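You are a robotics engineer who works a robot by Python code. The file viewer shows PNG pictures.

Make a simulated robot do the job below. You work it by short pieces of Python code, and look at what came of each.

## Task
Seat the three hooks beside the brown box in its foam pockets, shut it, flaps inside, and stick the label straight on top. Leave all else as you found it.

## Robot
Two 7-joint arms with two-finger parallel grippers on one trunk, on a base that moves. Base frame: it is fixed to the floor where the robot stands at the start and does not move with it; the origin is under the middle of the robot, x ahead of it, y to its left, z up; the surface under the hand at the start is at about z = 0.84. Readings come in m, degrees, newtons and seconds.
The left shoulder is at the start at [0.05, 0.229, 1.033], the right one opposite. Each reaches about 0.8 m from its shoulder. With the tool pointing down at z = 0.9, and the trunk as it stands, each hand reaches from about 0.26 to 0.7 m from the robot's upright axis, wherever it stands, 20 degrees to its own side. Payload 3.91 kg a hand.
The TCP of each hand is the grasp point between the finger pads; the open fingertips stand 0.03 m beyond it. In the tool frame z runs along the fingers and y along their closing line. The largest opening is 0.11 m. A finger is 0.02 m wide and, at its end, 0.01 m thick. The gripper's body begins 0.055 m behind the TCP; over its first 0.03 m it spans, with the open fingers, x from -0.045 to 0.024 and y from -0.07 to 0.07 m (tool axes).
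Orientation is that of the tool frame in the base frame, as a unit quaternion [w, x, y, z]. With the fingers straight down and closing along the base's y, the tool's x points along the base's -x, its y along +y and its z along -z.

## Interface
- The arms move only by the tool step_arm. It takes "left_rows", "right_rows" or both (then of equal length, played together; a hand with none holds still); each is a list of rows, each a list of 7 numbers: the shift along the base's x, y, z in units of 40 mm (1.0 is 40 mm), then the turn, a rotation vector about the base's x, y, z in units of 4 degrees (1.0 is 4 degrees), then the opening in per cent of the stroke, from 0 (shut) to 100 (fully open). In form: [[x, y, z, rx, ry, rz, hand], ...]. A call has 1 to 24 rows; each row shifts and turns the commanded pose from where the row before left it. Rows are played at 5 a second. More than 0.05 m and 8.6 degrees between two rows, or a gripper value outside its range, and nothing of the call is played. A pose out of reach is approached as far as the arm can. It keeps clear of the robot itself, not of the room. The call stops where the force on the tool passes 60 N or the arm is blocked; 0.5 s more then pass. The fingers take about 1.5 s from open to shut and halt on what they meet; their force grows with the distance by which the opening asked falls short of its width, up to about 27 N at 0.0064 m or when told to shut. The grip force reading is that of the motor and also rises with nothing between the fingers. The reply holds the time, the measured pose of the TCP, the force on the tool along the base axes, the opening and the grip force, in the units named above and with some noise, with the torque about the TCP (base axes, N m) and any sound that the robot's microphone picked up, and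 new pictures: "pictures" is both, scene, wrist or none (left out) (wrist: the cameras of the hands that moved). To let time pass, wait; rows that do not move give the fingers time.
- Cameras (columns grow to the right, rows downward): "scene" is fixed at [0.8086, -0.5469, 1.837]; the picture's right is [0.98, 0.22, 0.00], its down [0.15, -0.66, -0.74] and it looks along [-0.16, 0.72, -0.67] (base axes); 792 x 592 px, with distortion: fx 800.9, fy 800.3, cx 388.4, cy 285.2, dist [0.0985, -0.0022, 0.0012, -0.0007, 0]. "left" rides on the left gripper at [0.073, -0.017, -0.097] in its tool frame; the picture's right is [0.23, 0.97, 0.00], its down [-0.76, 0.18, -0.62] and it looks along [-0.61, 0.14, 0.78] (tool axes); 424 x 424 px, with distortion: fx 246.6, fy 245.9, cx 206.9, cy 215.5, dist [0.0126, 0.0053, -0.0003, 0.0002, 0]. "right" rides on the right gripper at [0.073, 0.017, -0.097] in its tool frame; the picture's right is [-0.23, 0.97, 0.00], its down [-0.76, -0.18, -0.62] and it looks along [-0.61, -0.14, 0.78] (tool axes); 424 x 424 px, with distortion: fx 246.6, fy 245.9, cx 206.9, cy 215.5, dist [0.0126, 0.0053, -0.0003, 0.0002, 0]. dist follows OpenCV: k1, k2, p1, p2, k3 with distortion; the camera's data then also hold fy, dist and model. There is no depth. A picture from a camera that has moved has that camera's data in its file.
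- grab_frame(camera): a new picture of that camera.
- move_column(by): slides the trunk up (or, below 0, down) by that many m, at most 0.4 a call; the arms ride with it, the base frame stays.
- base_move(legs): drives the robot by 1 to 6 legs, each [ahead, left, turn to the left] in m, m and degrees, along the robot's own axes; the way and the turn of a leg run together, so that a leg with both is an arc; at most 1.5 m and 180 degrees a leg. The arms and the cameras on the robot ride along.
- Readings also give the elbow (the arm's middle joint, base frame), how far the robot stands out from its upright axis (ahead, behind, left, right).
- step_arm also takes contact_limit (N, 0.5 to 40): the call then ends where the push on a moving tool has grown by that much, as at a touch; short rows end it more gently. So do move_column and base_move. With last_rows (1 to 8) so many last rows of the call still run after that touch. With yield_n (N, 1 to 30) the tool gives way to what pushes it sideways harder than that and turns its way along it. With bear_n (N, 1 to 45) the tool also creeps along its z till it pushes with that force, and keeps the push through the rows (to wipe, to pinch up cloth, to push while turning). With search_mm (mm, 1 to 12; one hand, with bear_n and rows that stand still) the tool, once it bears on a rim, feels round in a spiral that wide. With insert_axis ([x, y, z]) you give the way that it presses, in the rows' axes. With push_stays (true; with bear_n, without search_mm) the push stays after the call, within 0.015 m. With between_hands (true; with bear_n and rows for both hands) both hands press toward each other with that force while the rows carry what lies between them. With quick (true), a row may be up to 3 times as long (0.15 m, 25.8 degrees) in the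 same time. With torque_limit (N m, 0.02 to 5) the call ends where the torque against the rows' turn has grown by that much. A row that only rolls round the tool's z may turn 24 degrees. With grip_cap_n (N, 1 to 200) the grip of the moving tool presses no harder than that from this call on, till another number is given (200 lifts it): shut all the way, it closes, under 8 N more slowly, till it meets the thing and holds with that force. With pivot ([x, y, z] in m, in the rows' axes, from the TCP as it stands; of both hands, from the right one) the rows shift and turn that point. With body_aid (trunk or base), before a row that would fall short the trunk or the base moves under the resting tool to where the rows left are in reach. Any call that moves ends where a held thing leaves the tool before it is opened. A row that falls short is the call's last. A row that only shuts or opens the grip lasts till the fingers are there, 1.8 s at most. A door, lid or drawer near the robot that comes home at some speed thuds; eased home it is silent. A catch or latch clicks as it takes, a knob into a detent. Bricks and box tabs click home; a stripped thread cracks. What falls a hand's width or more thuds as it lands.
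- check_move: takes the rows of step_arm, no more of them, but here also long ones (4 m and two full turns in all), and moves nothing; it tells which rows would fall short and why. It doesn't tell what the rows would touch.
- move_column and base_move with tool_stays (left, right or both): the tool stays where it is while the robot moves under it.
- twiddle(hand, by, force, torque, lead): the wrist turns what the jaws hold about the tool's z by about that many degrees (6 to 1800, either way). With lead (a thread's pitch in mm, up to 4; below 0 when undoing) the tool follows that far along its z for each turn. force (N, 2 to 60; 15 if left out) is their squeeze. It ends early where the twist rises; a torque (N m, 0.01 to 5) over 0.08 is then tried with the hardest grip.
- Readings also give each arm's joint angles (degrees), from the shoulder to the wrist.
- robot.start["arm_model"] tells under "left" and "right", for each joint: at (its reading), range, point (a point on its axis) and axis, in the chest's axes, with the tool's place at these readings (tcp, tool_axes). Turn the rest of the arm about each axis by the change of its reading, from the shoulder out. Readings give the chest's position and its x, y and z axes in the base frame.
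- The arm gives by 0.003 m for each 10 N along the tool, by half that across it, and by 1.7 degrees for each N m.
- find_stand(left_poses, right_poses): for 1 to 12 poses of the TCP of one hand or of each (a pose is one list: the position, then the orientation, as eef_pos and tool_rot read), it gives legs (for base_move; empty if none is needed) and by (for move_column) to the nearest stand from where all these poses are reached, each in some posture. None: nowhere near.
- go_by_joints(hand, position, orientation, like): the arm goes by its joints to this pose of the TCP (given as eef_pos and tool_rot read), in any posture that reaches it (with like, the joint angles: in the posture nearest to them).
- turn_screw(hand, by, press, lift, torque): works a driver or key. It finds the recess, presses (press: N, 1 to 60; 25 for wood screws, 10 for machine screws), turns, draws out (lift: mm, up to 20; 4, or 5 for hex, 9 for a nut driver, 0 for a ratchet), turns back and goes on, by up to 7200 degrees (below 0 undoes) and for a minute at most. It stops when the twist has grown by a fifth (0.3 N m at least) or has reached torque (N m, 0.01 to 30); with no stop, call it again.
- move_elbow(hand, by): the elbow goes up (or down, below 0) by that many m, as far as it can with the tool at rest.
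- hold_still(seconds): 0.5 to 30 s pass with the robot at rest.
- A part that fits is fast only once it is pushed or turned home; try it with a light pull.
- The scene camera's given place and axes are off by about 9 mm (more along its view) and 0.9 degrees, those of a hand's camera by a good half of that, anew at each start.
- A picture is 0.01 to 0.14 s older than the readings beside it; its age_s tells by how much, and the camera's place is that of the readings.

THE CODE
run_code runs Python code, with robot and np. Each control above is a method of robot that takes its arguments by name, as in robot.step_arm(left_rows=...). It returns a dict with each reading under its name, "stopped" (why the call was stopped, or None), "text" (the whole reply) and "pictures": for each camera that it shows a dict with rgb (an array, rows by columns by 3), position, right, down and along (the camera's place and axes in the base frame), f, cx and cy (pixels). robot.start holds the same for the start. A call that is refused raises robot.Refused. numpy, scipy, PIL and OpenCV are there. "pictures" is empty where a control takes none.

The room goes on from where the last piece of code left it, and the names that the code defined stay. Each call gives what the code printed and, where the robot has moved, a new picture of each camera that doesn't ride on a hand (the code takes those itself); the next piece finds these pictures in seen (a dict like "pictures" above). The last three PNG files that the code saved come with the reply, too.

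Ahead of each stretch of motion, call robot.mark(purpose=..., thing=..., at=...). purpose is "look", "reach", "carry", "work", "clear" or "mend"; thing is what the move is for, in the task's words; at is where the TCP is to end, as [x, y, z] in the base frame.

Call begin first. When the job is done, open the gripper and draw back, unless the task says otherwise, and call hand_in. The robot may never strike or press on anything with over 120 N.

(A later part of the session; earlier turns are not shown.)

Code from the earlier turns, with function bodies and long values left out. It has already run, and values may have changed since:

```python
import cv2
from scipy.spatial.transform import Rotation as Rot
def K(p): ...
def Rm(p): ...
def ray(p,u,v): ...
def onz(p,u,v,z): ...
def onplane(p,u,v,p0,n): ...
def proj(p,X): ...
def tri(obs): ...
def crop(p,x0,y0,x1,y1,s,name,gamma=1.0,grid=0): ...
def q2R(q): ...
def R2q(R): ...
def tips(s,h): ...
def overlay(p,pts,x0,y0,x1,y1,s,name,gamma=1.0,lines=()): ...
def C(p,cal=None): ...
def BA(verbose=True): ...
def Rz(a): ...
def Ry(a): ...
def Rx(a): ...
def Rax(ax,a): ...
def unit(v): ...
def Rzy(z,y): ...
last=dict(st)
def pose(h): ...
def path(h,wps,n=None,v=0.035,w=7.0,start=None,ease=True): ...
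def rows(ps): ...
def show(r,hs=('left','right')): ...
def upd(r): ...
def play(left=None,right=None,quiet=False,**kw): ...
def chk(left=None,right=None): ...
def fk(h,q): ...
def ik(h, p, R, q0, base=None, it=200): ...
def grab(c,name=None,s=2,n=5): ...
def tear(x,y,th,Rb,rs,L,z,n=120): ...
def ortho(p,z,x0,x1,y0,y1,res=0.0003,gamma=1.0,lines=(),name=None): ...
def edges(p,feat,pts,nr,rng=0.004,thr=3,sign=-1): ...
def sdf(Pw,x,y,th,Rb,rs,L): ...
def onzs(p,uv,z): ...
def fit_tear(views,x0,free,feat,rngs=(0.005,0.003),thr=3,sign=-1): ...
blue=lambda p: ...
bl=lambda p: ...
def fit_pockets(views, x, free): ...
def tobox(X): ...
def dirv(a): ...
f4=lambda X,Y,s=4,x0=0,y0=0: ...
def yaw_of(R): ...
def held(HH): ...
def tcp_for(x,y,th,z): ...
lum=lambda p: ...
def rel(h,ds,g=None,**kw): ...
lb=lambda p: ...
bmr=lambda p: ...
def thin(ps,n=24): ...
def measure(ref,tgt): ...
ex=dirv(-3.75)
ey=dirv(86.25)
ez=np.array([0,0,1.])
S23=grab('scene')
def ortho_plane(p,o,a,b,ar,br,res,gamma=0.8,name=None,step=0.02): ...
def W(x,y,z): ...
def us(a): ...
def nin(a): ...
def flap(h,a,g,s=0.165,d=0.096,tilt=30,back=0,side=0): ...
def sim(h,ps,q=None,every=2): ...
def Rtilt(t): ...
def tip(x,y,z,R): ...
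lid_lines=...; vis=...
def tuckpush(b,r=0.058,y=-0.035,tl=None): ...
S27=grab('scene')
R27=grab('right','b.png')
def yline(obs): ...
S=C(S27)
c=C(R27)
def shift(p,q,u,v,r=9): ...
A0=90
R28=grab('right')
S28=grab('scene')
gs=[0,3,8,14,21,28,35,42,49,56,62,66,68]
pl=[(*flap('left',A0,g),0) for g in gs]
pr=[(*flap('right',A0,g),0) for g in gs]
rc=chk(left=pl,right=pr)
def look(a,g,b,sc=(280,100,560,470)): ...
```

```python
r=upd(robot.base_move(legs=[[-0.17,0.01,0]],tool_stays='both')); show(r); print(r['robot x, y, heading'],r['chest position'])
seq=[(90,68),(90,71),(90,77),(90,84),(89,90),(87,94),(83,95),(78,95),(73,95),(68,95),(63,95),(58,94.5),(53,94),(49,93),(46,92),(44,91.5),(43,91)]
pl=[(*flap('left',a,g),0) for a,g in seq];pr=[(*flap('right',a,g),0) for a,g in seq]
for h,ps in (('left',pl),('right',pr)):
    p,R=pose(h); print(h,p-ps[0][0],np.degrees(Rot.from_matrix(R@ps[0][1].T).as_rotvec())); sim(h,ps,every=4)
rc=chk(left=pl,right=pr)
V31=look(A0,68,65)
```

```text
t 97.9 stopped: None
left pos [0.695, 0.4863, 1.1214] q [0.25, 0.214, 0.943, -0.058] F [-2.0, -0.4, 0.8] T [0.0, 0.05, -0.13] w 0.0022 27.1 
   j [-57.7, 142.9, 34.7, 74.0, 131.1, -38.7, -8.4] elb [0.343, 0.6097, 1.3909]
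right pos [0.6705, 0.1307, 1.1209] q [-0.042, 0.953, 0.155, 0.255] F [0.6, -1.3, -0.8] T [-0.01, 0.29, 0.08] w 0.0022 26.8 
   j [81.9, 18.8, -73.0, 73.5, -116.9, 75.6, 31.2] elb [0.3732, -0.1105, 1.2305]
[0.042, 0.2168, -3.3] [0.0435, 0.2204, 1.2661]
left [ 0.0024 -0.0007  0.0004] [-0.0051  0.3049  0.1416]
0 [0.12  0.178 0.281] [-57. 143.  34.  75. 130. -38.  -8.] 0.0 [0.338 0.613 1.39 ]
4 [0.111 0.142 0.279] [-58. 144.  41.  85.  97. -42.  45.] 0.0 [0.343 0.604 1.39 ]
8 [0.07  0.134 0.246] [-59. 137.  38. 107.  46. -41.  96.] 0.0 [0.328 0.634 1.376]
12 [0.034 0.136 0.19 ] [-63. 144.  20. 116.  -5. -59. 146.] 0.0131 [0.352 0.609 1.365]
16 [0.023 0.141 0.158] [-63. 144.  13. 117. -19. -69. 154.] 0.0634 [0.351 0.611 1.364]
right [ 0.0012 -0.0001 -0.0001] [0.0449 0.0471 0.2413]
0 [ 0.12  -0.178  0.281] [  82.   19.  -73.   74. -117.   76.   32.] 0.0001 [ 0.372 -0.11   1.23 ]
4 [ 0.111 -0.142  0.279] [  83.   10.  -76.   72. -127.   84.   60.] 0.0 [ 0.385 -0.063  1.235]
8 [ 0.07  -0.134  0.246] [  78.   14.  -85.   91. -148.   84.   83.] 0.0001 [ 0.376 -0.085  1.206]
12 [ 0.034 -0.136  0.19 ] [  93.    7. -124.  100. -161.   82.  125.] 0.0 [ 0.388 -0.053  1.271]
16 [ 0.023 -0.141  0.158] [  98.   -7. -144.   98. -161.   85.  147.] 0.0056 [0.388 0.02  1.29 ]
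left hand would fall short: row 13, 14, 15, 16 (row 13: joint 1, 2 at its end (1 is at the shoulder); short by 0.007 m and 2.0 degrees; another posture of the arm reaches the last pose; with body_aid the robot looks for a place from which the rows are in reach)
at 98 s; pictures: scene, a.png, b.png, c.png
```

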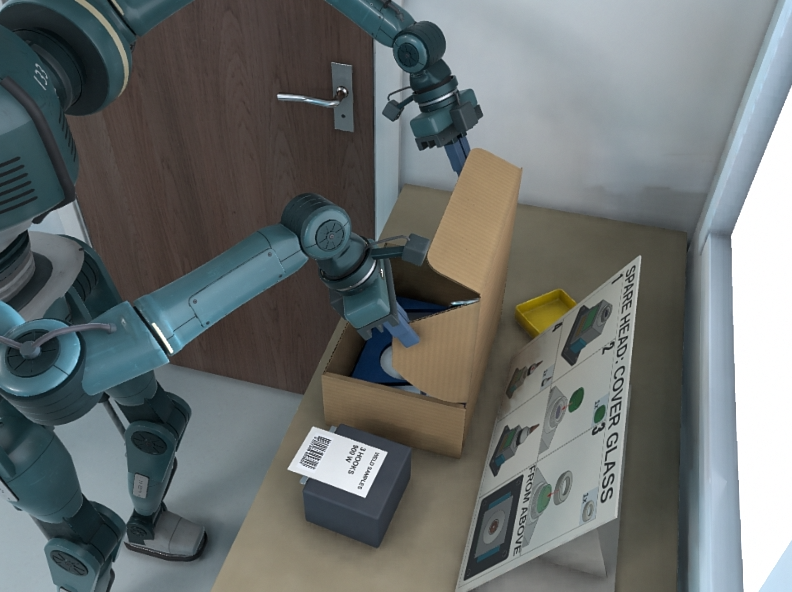

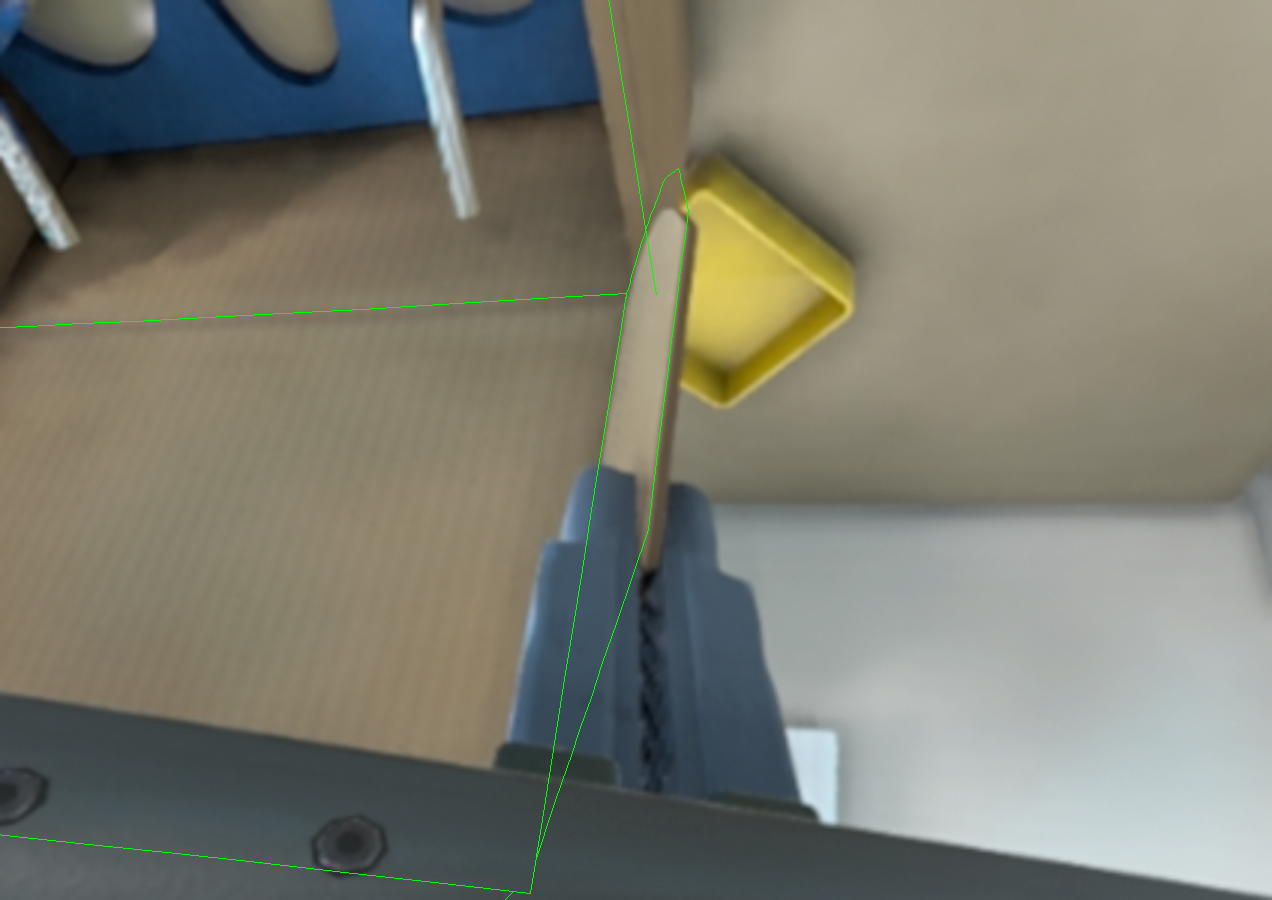

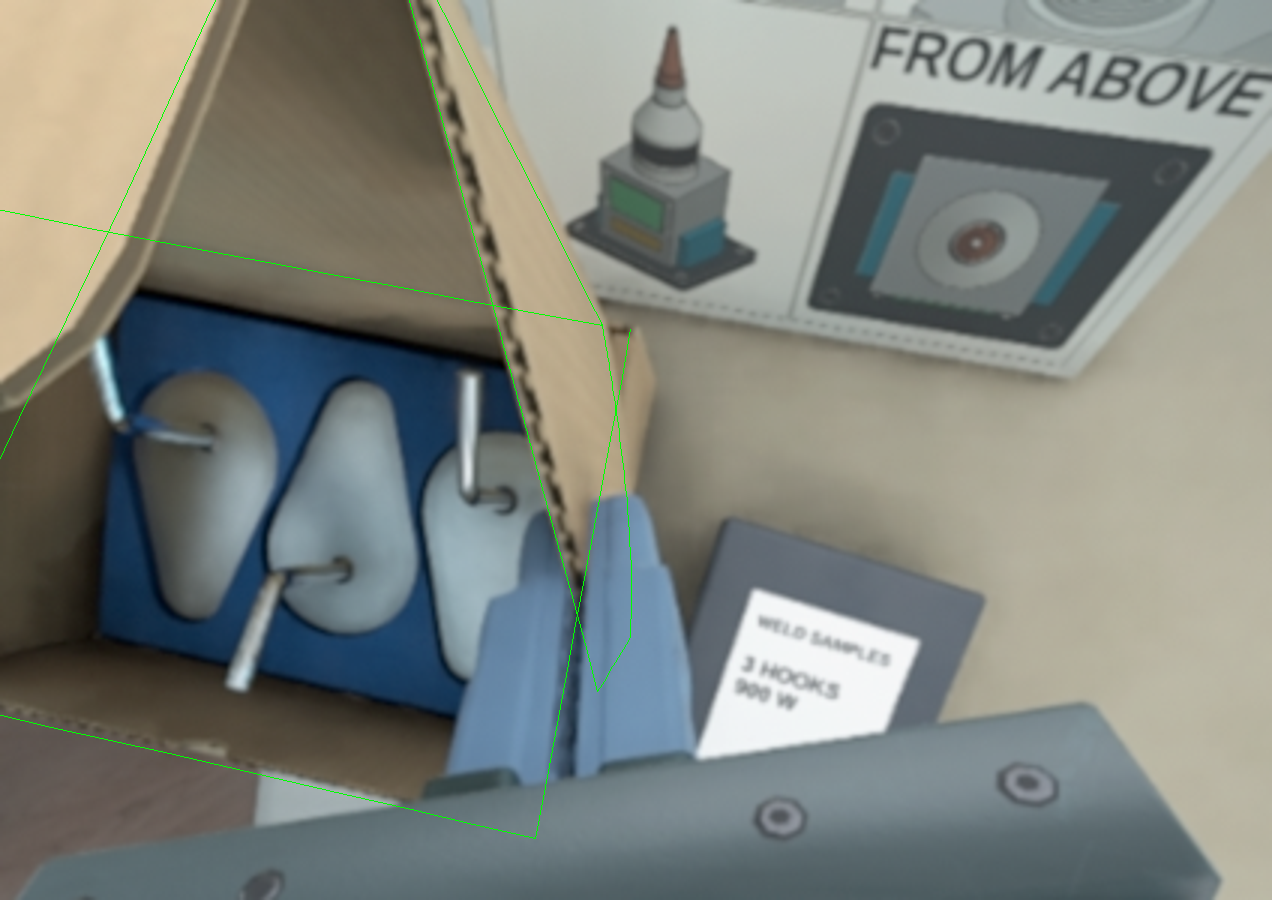

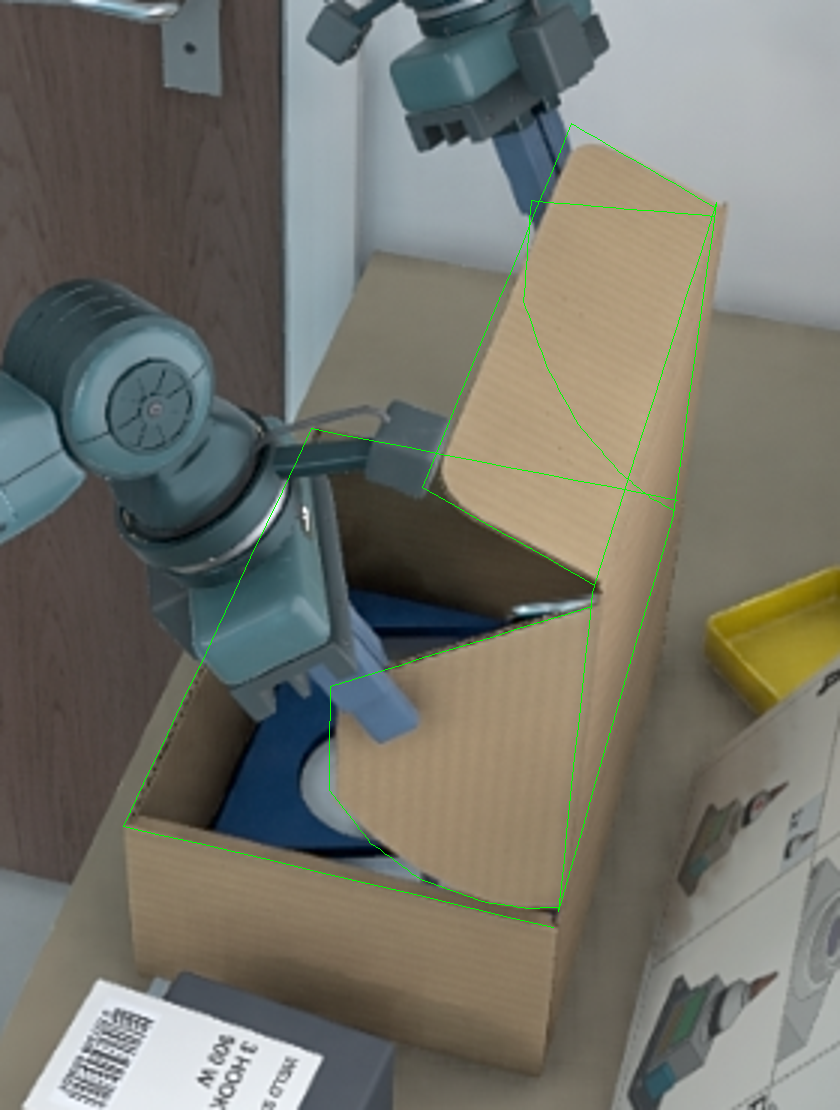

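```python
def simz(h,ps,cz,every=4,q=None):
    q=np.array(last[h+'_joint angles'] if q is None else q,float); b=[*last['chest position'][:2],last['robot x, y, heading'][2]]
    for z in np.linspace(last['chest position'][2],cz,8): q,e,el=ik(h,ps[0][0],ps[0][1],q,(*b,z))
    for i,w in enumerate(ps):
        q,e,el=ik(h,w[0],w[1],q,(*b,cz))
        if i%every==0 or i==len(ps)-1 or e>0.002: print(h[0],i,tobox(w[0]).round(3),q.round(),round(e,4),el.round(3))
    return q
def Rp(h,pitch,yaw=0):
    return Rz(yaw)@Rzy(np.cos(np.radians(pitch))*ex-np.sin(np.radians(pitch))*ez,ey if h=='left' else -ey)
pl2=pl+path('left',[(*tip(-0.02,0.08,0.22,Rp('left',30)),0),(*tip(0.03,0.08,0.19,Rp('left',30)),0),(*tip(0.005,0.08,0.14,Rp('left',20)),0),(*tip(0.0,0.1,0.2,Rp('left',40)),0),(*tip(0.15,0.0,0.12,Rp('left',55,-60)),0)],start=pl[-1])
pr2=pr+path('right',[(*tip(-0.03,-0.14,0.22,Rp('right',25)),0),(*tip(0.07,-0.08,0.26,Rp('right',40)),0),(*tip(0.02,-0.08,0.125,Rp('right',40)),0)],start=pr[-1])
for cz in (1.15,1.08,1.03):
    print(cz);simz('left',pl2,cz);simz('right',pr2,cz)
```

```text
1.15
l 0 [0.12  0.178 0.281] [-49. 143.  41.  69. 131. -54.  -8.] 0.0 [0.319 0.611 1.305]
l 4 [0.111 0.142 0.279] [-49. 144.  48.  80. 107. -56.  35.] 0.0 [0.321 0.605 1.309]
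l 8 [0.07  0.134 0.246] [-42. 138.  38. 106.  71. -43.  76.] 0.0 [0.289 0.636 1.315]
l 12 [0.034 0.136 0.19 ] [-56. 126.  40. 123.  15. -54. 111.] 0.0001 [0.287 0.681 1.244]
l 16 [0.023 0.141 0.158] [-60. 129.  29. 124. -11. -62. 130.] 0.0 [0.305 0.669 1.238]
l 20 [-0.038  0.095  0.222] [-40. 132.  30. 140.  19. -63. 119.] 0.0001 [0.271 0.661 1.303]
l 24 [-0.007  0.08   0.178] [-51. 138.  33. 131.  17. -61. 122.] 0.0001 [0.315 0.632 1.286]
l 28 [-0.023  0.1    0.219] [-31. 139.  26. 130.  50. -43. 102.] 0.0 [0.256 0.633 1.348]
l 32 [0.015 0.086 0.213] [-34. 140.  23. 115.  88. -18.  41.] 0.0001 [0.267 0.63  1.342]
l 36 [0.111 0.035 0.167] [-63. 144.  48.  80. 137. -36. -34.] 0.0229 [0.353 0.602 1.256]
l 37 [0.132 0.021 0.152] [-63. 144.  48.  77. 143. -37. -42.] 0.0635 [0.353 0.602 1.256]
l 38 [0.141 0.015 0.145] [-63. 144.  47.  76. 145. -37. -45.] 0.0817 [0.353 0.603 1.256]
r 0 [ 0.12  -0.178  0.281] [  93.   16.  -68.   68. -110.   86.   28.] 0.0 [ 0.379 -0.094  1.175]
r 4 [ 0.111 -0.142  0.279] [  96.    7.  -73.   66. -119.   91.   54.] 0.0 [ 0.386 -0.049  1.186]
r 8 [ 0.07  -0.134  0.246] [  91.   14.  -80.   90. -135.   91.   78.] 0.0 [ 0.383 -0.082  1.16 ]
r 12 [ 0.034 -0.136  0.19 ] [  87.   17.  -96.  107. -161.   91.   99.] 0.0 [ 0.377 -0.1    1.135]
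r 16 [ 0.023 -0.141  0.158] [ 105.    7. -127.  110. -161.   87.  128.] 0.0001 [ 0.38  -0.052  1.221]
r 20 [-0.046 -0.143  0.21 ] [ 114.   11. -116.  124. -145.   93.  124.] 0.0 [ 0.363 -0.07   1.265]
r 24 [ 0.033 -0.088  0.275] [ 116.    8. -104.   96. -120.   77.   95.] 0.0001 [ 0.359 -0.05   1.282]
r 28 [ 0.024 -0.078  0.197] [ 109.    5. -109.   96. -124.   75.  102.] 0.0001 [ 0.374 -0.035  1.247]
r 30 [-0.003 -0.08   0.144] [ 105.    3. -113.  101. -130.   77.  110.] 0.0 [ 0.381 -0.029  1.224]
1.08
l 0 [0.12  0.178 0.281] [-50. 143.  53.  60. 126. -67.  -8.] 0.0 [0.32  0.606 1.238]
l 4 [0.111 0.142 0.279] [-50. 144.  60.  72. 106. -69.  31.] 0.0001 [0.322 0.602 1.24 ]
l 8 [0.07  0.134 0.246] [-42. 134.  51. 102.  80. -54.  63.] 0.0 [0.28  0.65  1.238]
l 12 [0.034 0.136 0.19 ] [-49. 122.  47. 124.  31. -54.  97.] 0.0001 [0.263 0.693 1.185]
l 16 [0.023 0.141 0.158] [-59. 117.  46. 128.   4. -57. 108.] 0.0001 [0.262 0.706 1.148]
l 20 [-0.038  0.095  0.222] [-41. 121.  50. 138.  38. -65.  95.] 0.0001 [0.244 0.697 1.2  ]
l 24 [-0.007  0.08   0.178] [-50. 128.  50. 132.  33. -63. 101.] 0.0 [0.284 0.672 1.199]
l 28 [-0.023  0.1    0.219] [-36. 125.  50. 127.  68. -59.  77.] 0.0 [0.245 0.682 1.227]
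l 32 [0.015 0.086 0.213] [-43. 126.  52. 111.  94. -45.  28.] 0.0 [0.26  0.681 1.214]
l 36 [0.111 0.035 0.167] [-63. 144.  59.  75. 131. -49. -29.] 0.0058 [0.353 0.601 1.189]
l 37 [0.132 0.021 0.152] [-63. 144.  57.  72. 136. -48. -37.] 0.0444 [0.353 0.601 1.189]
l 38 [0.141 0.015 0.145] [-63. 144.  56.  71. 138. -48. -40.] 0.0617 [0.353 0.601 1.188]
r 0 [ 0.12  -0.178  0.281] [ 101.   12.  -66.   59. -107.   91.   24.] 0.0 [ 0.377 -0.073  1.146]
r 4 [ 0.111 -0.142  0.279] [ 104.    4.  -71.   57. -115.   95.   49.] 0.0 [ 0.38  -0.03   1.159]
r 8 [ 0.07  -0.134  0.246] [  99.   12.  -77.   86. -128.   94.   74.] 0.0001 [ 0.38  -0.074  1.132]
r 12 [ 0.034 -0.136  0.19 ] [  93.   17.  -89.  108. -154.   93.   93.] 0.0001 [ 0.377 -0.102  1.097]
r 16 [ 0.023 -0.141  0.158] [ 104.   15. -111.  113. -160.   90.  112.] 0.0 [ 0.373 -0.093  1.146]
r 20 [-0.046 -0.143  0.21 ] [ 110.   18. -100.  124. -142.   98.  108.] 0.0 [ 0.359 -0.102  1.182]
r 24 [ 0.033 -0.088  0.275] [ 113.    9.  -89.   91. -120.   87.   83.] 0.0001 [ 0.363 -0.054  1.201]
r 28 [ 0.024 -0.078  0.197] [ 107.    7.  -94.   94. -124.   85.   90.] 0.0001 [ 0.376 -0.049  1.167]
r 30 [-0.003 -0.08   0.144] [ 103.    8.  -98.  101. -129.   87.   98.] 0.0 [ 0.381 -0.05   1.146]
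1.03
l 0 [0.12  0.178 0.281] [-58. 144.  80.  51. 108. -83.  -6.] 0.0001 [0.341 0.599 1.165]
l 4 [0.111 0.142 0.279] [-62. 144.  90.  64.  89. -87.  28.] 0.0023 [0.347 0.599 1.154]
l 8 [0.07  0.134 0.246] [-62. 130.  86.  97.  74. -75.  53.] 0.0 [0.307 0.661 1.13 ]
l 12 [0.034 0.136 0.19 ] [-62. 117.  72. 122.  41. -61.  79.] 0.0 [0.263 0.706 1.099]
l 16 [0.023 0.141 0.158] [-62. 113.  61. 128.  16. -57.  93.] 0.0001 [0.248 0.717 1.086]
l 20 [-0.038  0.095  0.222] [-47. 118.  68. 135.  49. -70.  83.] 0.0001 [0.244 0.705 1.135]
l 24 [-0.007  0.08   0.178] [-54. 124.  65. 130.  43. -67.  87.] 0.0001 [0.276 0.685 1.134]
l 28 [-0.023  0.1    0.219] [-43. 123.  68. 122.  74. -69.  67.] 0.0 [0.252 0.689 1.157]
l 32 [0.015 0.086 0.213] [-50. 124.  70. 107.  96. -58.  25.] 0.0001 [0.269 0.685 1.144]
l 36 [0.111 0.035 0.167] [-63. 144.  68.  72. 127. -58. -26.] 0.0045 [0.352 0.599 1.142]
l 37 [0.132 0.021 0.152] [-63. 144.  65.  69. 132. -56. -34.] 0.0406 [0.353 0.6   1.141]
l 38 [0.141 0.015 0.145] [-63. 144.  64.  68. 134. -56. -37.] 0.0568 [0.353 0.6   1.141]
r 0 [ 0.12  -0.178  0.281] [ 107.    8.  -65.   49. -106.   94.   19.] 0.0001 [ 0.372 -0.051  1.129]
r 4 [ 0.111 -0.142  0.279] [ 110.   -0.  -70.   47. -113.   97.   44.] 0.0 [ 0.37  -0.008  1.141]
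r 8 [ 0.07  -0.134  0.246] [ 104.   10.  -75.   81. -124.   95.   70.] 0.0 [ 0.375 -0.065  1.111]
r 12 [ 0.034 -0.136  0.19 ] [  99.   17.  -85.  106. -147.   94.   89.] 0.0001 [ 0.374 -0.1    1.077]
r 16 [ 0.023 -0.141  0.158] [ 103.   18. -101.  113. -158.   91.  102.] 0.0 [ 0.369 -0.107  1.093]
r 20 [-0.046 -0.143  0.21 ] [ 109.   19.  -89.  122. -139.  101.   98.] 0.0 [ 0.358 -0.109  1.129]
r 24 [ 0.033 -0.088  0.275] [ 113.    7.  -81.   85. -121.   92.   75.] 0.0001 [ 0.364 -0.046  1.153]
r 28 [ 0.024 -0.078  0.197] [ 106.    7.  -85.   91. -124.   91.   82.] 0.0 [ 0.376 -0.046  1.118]
r 30 [-0.003 -0.08   0.144] [ 102.    8.  -88.  100. -128.   93.   91.] 0.0 [ 0.381 -0.053  1.096]
at 98 s; pictures: none, as the robot has not moved
```

```python
r=upd(robot.move_column(by=-0.165,tool_stays='both')); show(r); print(r['chest position'])
def fromnow(h,ps,k=4):
    p,R=pose(h); dp=p-ps[0][0]; dr=Rot.from_matrix(R@ps[0][1].T).as_rotvec(); print(h,'off',dp,np.degrees(dr))
    return [(w[0]+dp*max(0,1-i/k),Rot.from_rotvec(dr*max(0,1-i/k)).as_matrix()@w[1],w[2]) for i,w in enumerate(ps)]
pl_,pr_=fromnow('left',pl),fromnow('right',pr)
rc=chk(left=pl_,right=pr_)
if 'every row' in rc['text'] and not r['stopped']:
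    robot.mark(purpose='work',thing='lid with side flaps',at=flap('right',43,91)[0].tolist())
    r=play(left=pl_[:10],right=pr_[:10])
    V32=look(68,95,65)
```

```text
t 100.9 stopped: None
left pos [0.6947, 0.4868, 1.1219] q [0.246, 0.216, 0.943, -0.058] F [-1.7, 0.6, 0.0] T [0.07, 0.04, -0.1] w 0.0022 27.3 
   j [-46.1, 146.8, 39.6, 61.7, 137.3, -61.2, -12.1] elb [0.319, 0.591, 1.2759]
right pos [0.6707, 0.1306, 1.1214] q [-0.042, 0.954, 0.156, 0.253] F [0.0, 0.2, -0.3] T [-0.02, 0.2, 0.04] w 0.0022 27.1 
   j [98.7, 12.9, -66.7, 61.2, -107.7, 89.2, 24.3] elb [0.3782, -0.081, 1.1578]
[0.0444, 0.2207, 1.1025]
left off [ 0.0021 -0.0002  0.0009] [ 0.1514  0.7235 -0.1006]
right off [ 0.0014 -0.0002  0.0004] [-0.0242  0.2902  0.3423]
every row is in reach
t 103.3 stopped: None
left pos [0.6285, 0.4476, 1.0735] q [0.445, -0.013, 0.895, -0.012] F [1.5, 0.0, 1.3] T [0.02, -0.52, -0.08] w 0.0025 26.8 
   j [-42.2, 131.1, 45.5, 110.4, 63.9, -49.2, 77.4] elb [0.2711, 0.6581, 1.253]
right pos [0.6103, 0.1786, 1.0733] q [0.016, 0.894, -0.071, 0.442] F [3.2, -0.5, 2.6] T [-0.18, 0.0, 0.06] w 0.0022 27.0 
   j [95.0, 14.6, -80.1, 94.9, -136.4, 92.3, 80.8] elb [0.3787, -0.0896, 1.1315]
left joints allow a turn about the tool's z of : [260.0, -100.0]
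right joints allow a turn about the tool's z of : [110.0, -270.0]
at 103 s; pictures: scene, a.png, b.png, c.png
```

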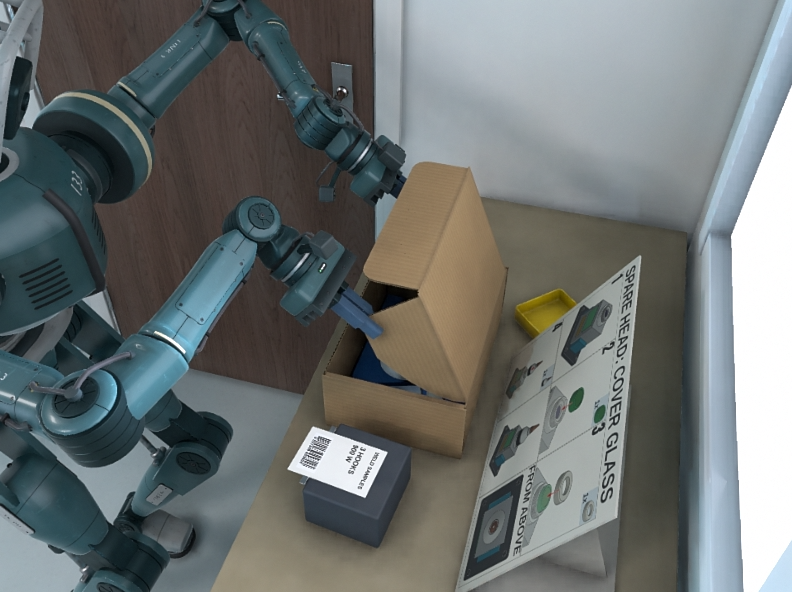

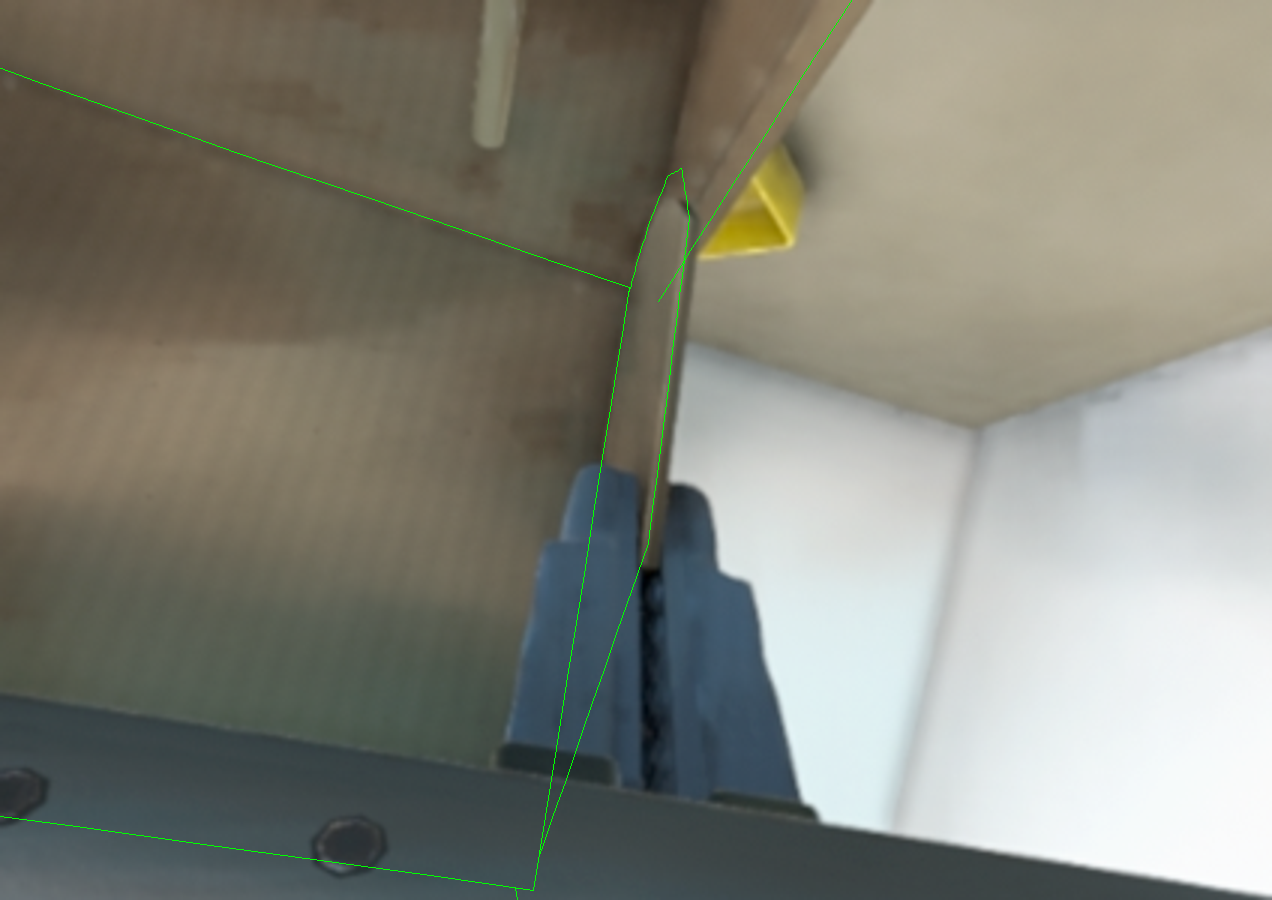

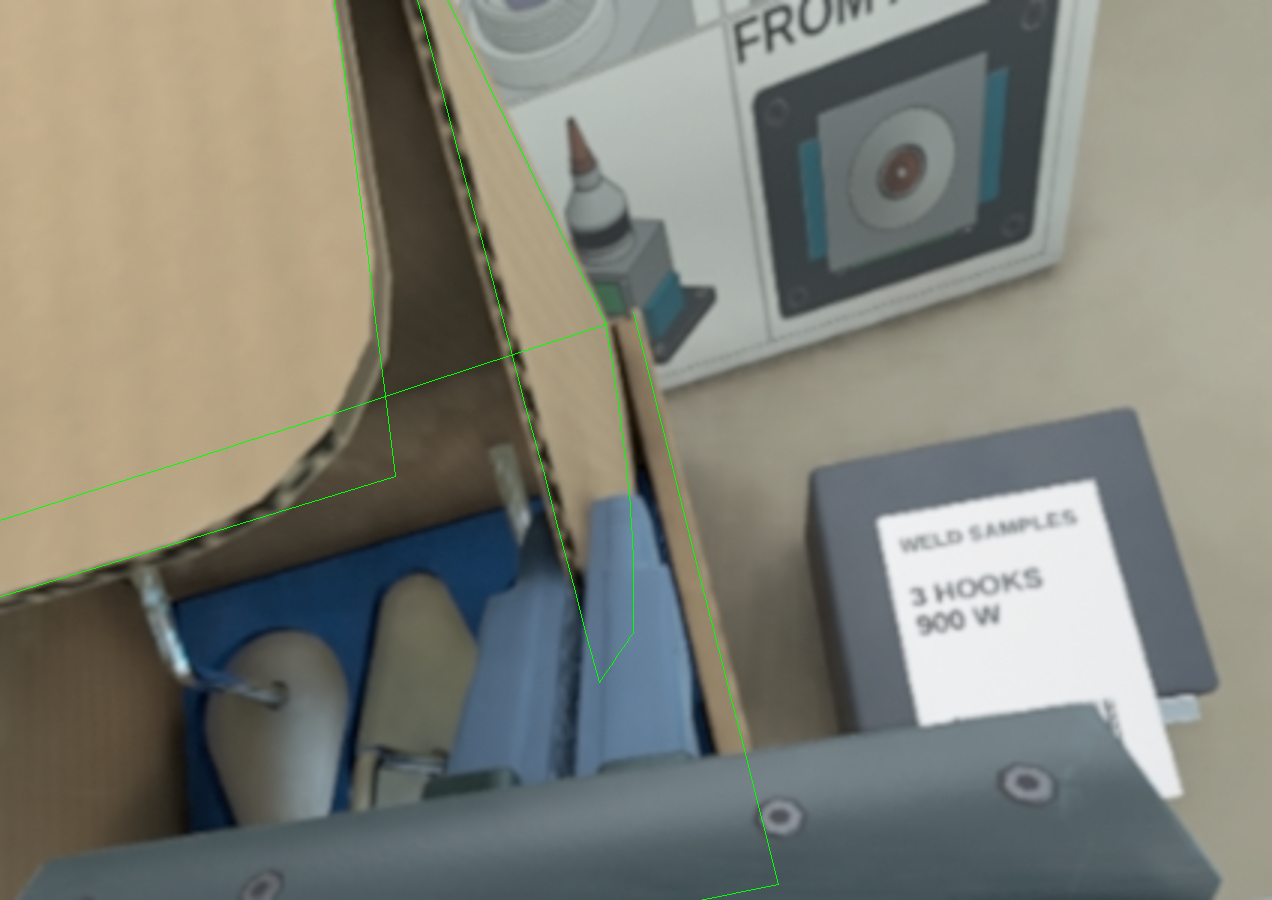

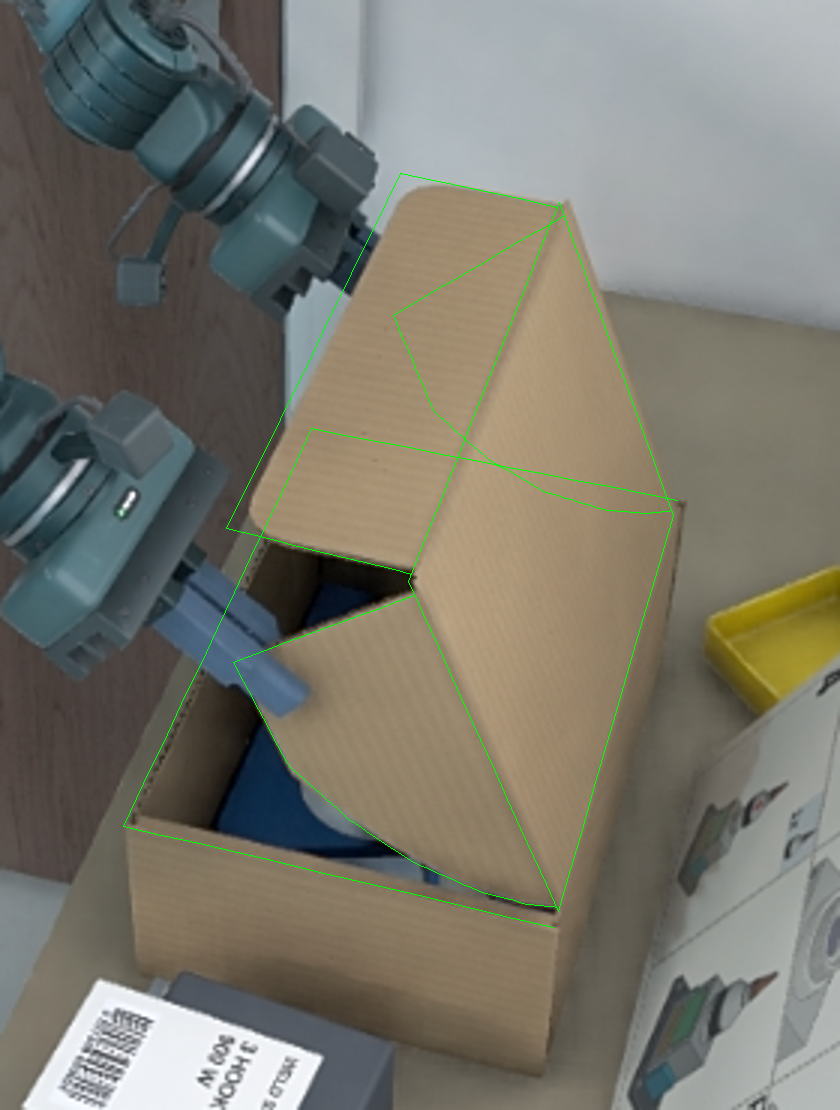

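```python
r=upd(robot.hold_still(seconds=0.6)); show(r)
def boxshift(Sn,ref=S27):
    for u,v,z in [(323,376,.958),(459,455,.843),(327,420,.843),(505,270,.956)]:
        n=shift(ref,Sn,u,v,5); print((n-[u,v]).round(2),(tobox(onz(S,*n,z))-tobox(onz(S,u,v,z))).round(4))
boxshift(V32[2])
crop(V32[2],300,340,490,470,8,'a.png',0.8)
crop(V32[0],150,0,330,180,6,'b.png',0.6)
```

```text
t 103.9 stopped: None
left pos [0.6282, 0.4476, 1.0731] q [0.445, -0.013, 0.895, -0.013] F [2.1, 0.5, 1.3] T [0.05, -0.38, -0.02] w 0.0024 27.1 
   j [-42.2, 131.0, 45.5, 110.6, 63.6, -49.1, 77.6] elb [0.2731, 0.662, 1.2496]
right pos [0.61, 0.1787, 1.0729] q [0.016, 0.894, -0.071, 0.443] F [2.0, -0.2, 1.8] T [-0.17, -0.14, 0.06] w 0.0022 26.8 
   j [94.9, 14.6, -80.2, 95.0, -136.5, 92.3, 80.9] elb [0.3787, -0.0896, 1.1315]
left_mean force : [1.81, 0.99, 1.22]
right_mean force : [1.93, 0.02, 1.29]
[1.28 0.16] [0.0018 0.0003 0.    ]
[1.21 0.2 ] [0.0018 0.0002 0.    ]
[0.75 0.1 ] [ 0.0012  0.0002 -0.    ]
[-161.24  144.48] [-0.1565 -0.3554  0.    ]
at 104 s; pictures: scene, a.png, b.png
```

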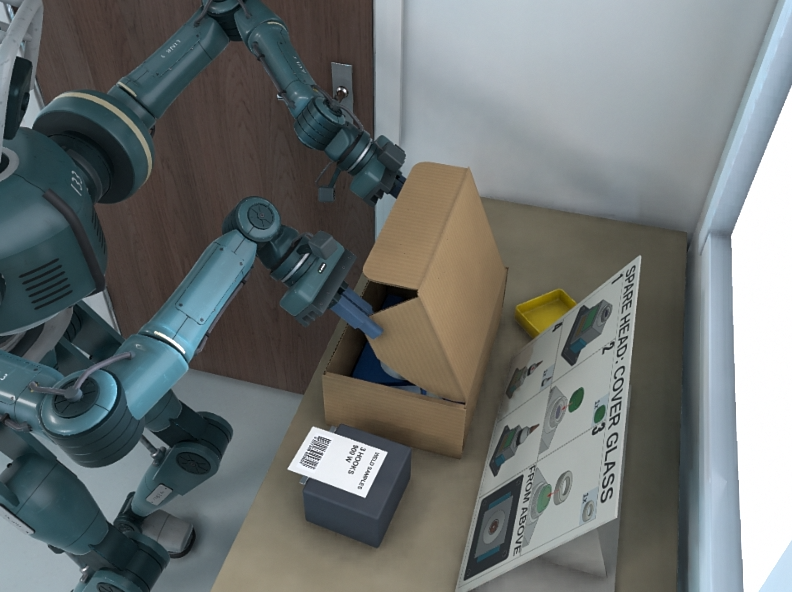

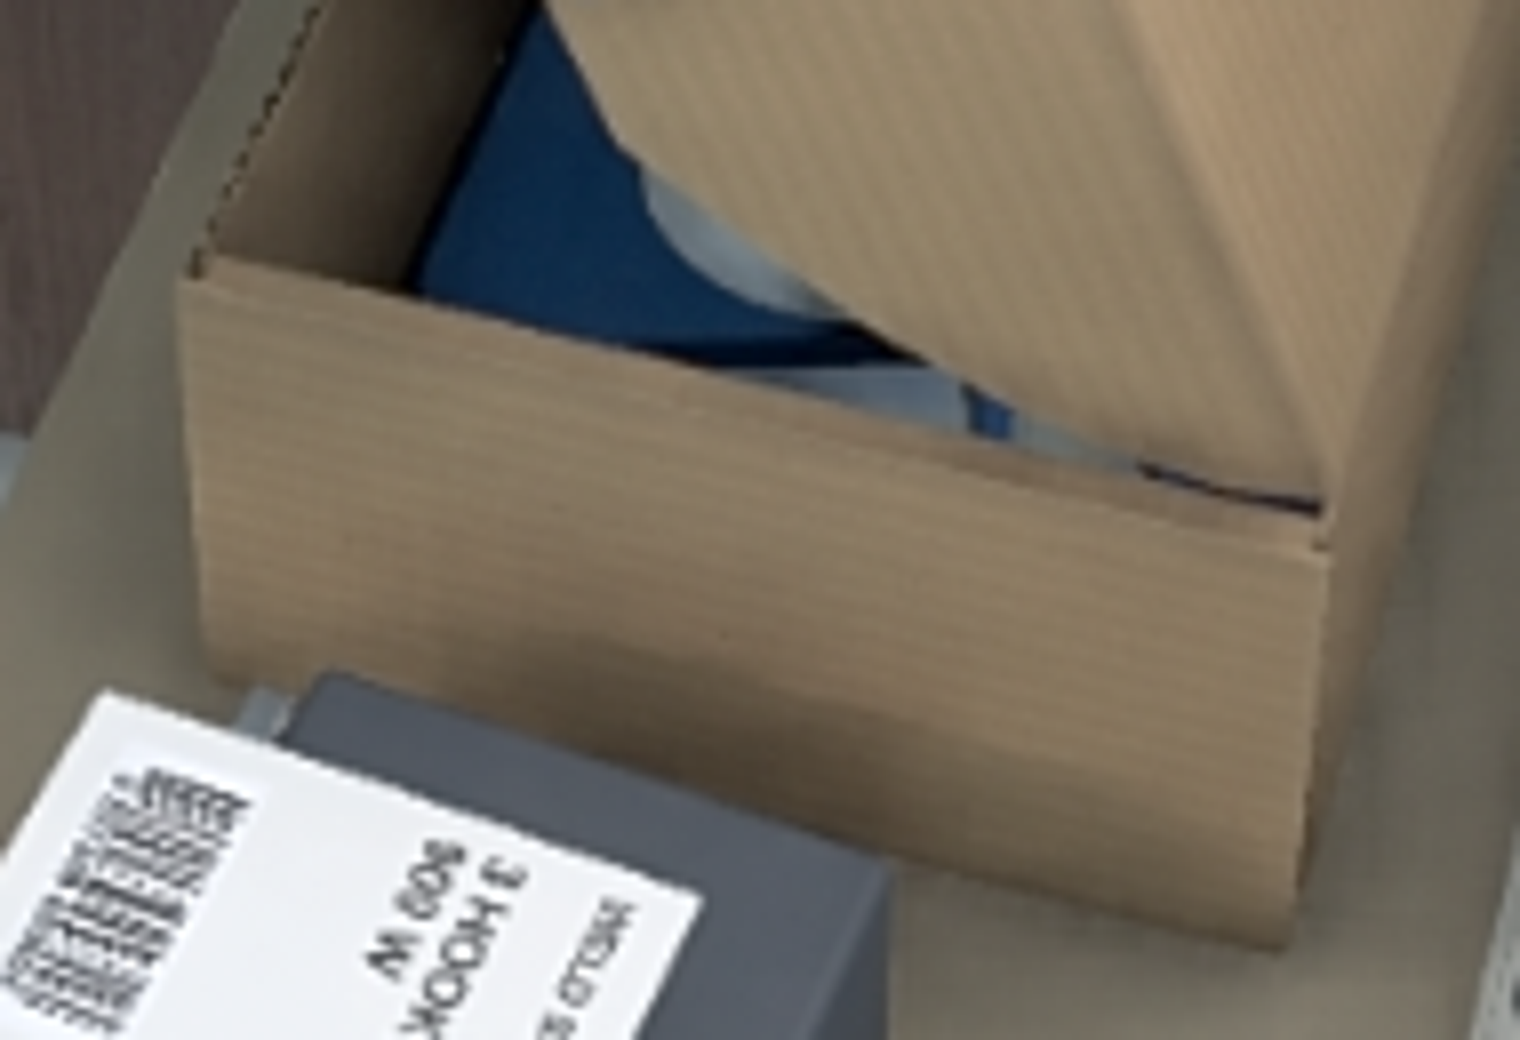

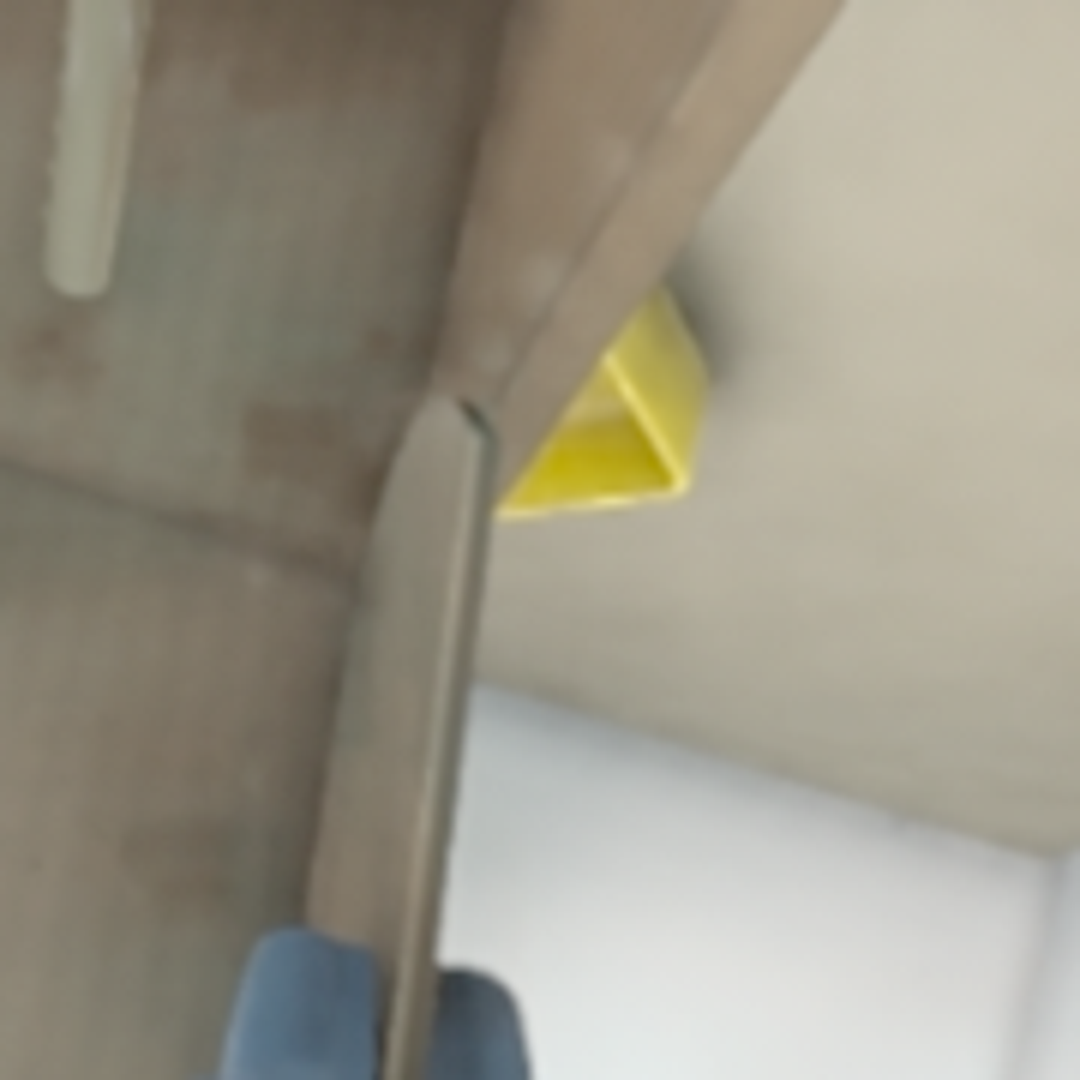

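```python
seq=[(68,95),(66,95),(62,95),(58,94.5),(54,94),(50,93.5),(46,92.5),(43,91.5),(41,91)]
pl=[(*flap('left',a,g),0) for a,g in seq];pr=[(*flap('right',a,g),0) for a,g in seq]
rc=chk(left=pl,right=pr)
if 'every row' in rc['text']:
    r=play(left=pl,right=pr)
    V33=look(41,91,65,(230,150,540,470)); boxshift(V33[2])
```

```text
every row is in reach
t 106.0 stopped: None
left pos [0.5921, 0.4565, 0.9942] q [0.643, 0.015, 0.765, -0.024] F [0.1, -0.1, 0.5] T [-0.02, -0.46, -0.13] w 0.0024 26.6 
   j [-58.1, 122.6, 35.7, 126.7, -7.9, -60.7, 121.0] elb [0.2814, 0.686, 1.1818]
right pos [0.574, 0.1763, 0.9941] q [0.02, 0.768, -0.034, 0.639] F [1.3, 0.4, 4.9] T [-0.14, 0.02, 0.05] w 0.0022 27.1 
   j [103.4, 12.7, -117.2, 112.1, -164.0, 90.9, 118.4] elb [0.3776, -0.0806, 1.1603]
left joints allow a turn about the tool's z of : [320.0, -60.0]
right joints allow a turn about the tool's z of : [50.0, -320.0]
[1.47 1.42] [ 0.0029 -0.0019  0.    ]
[1.24 0.38] [ 0.0019 -0.0001  0.    ]
[0.84 0.21] [ 0.0014 -0.     -0.    ]
[1.63 1.14] [ 0.0031 -0.002   0.    ]
at 106 s; pictures: scene, a.png, b.png, c.png
```

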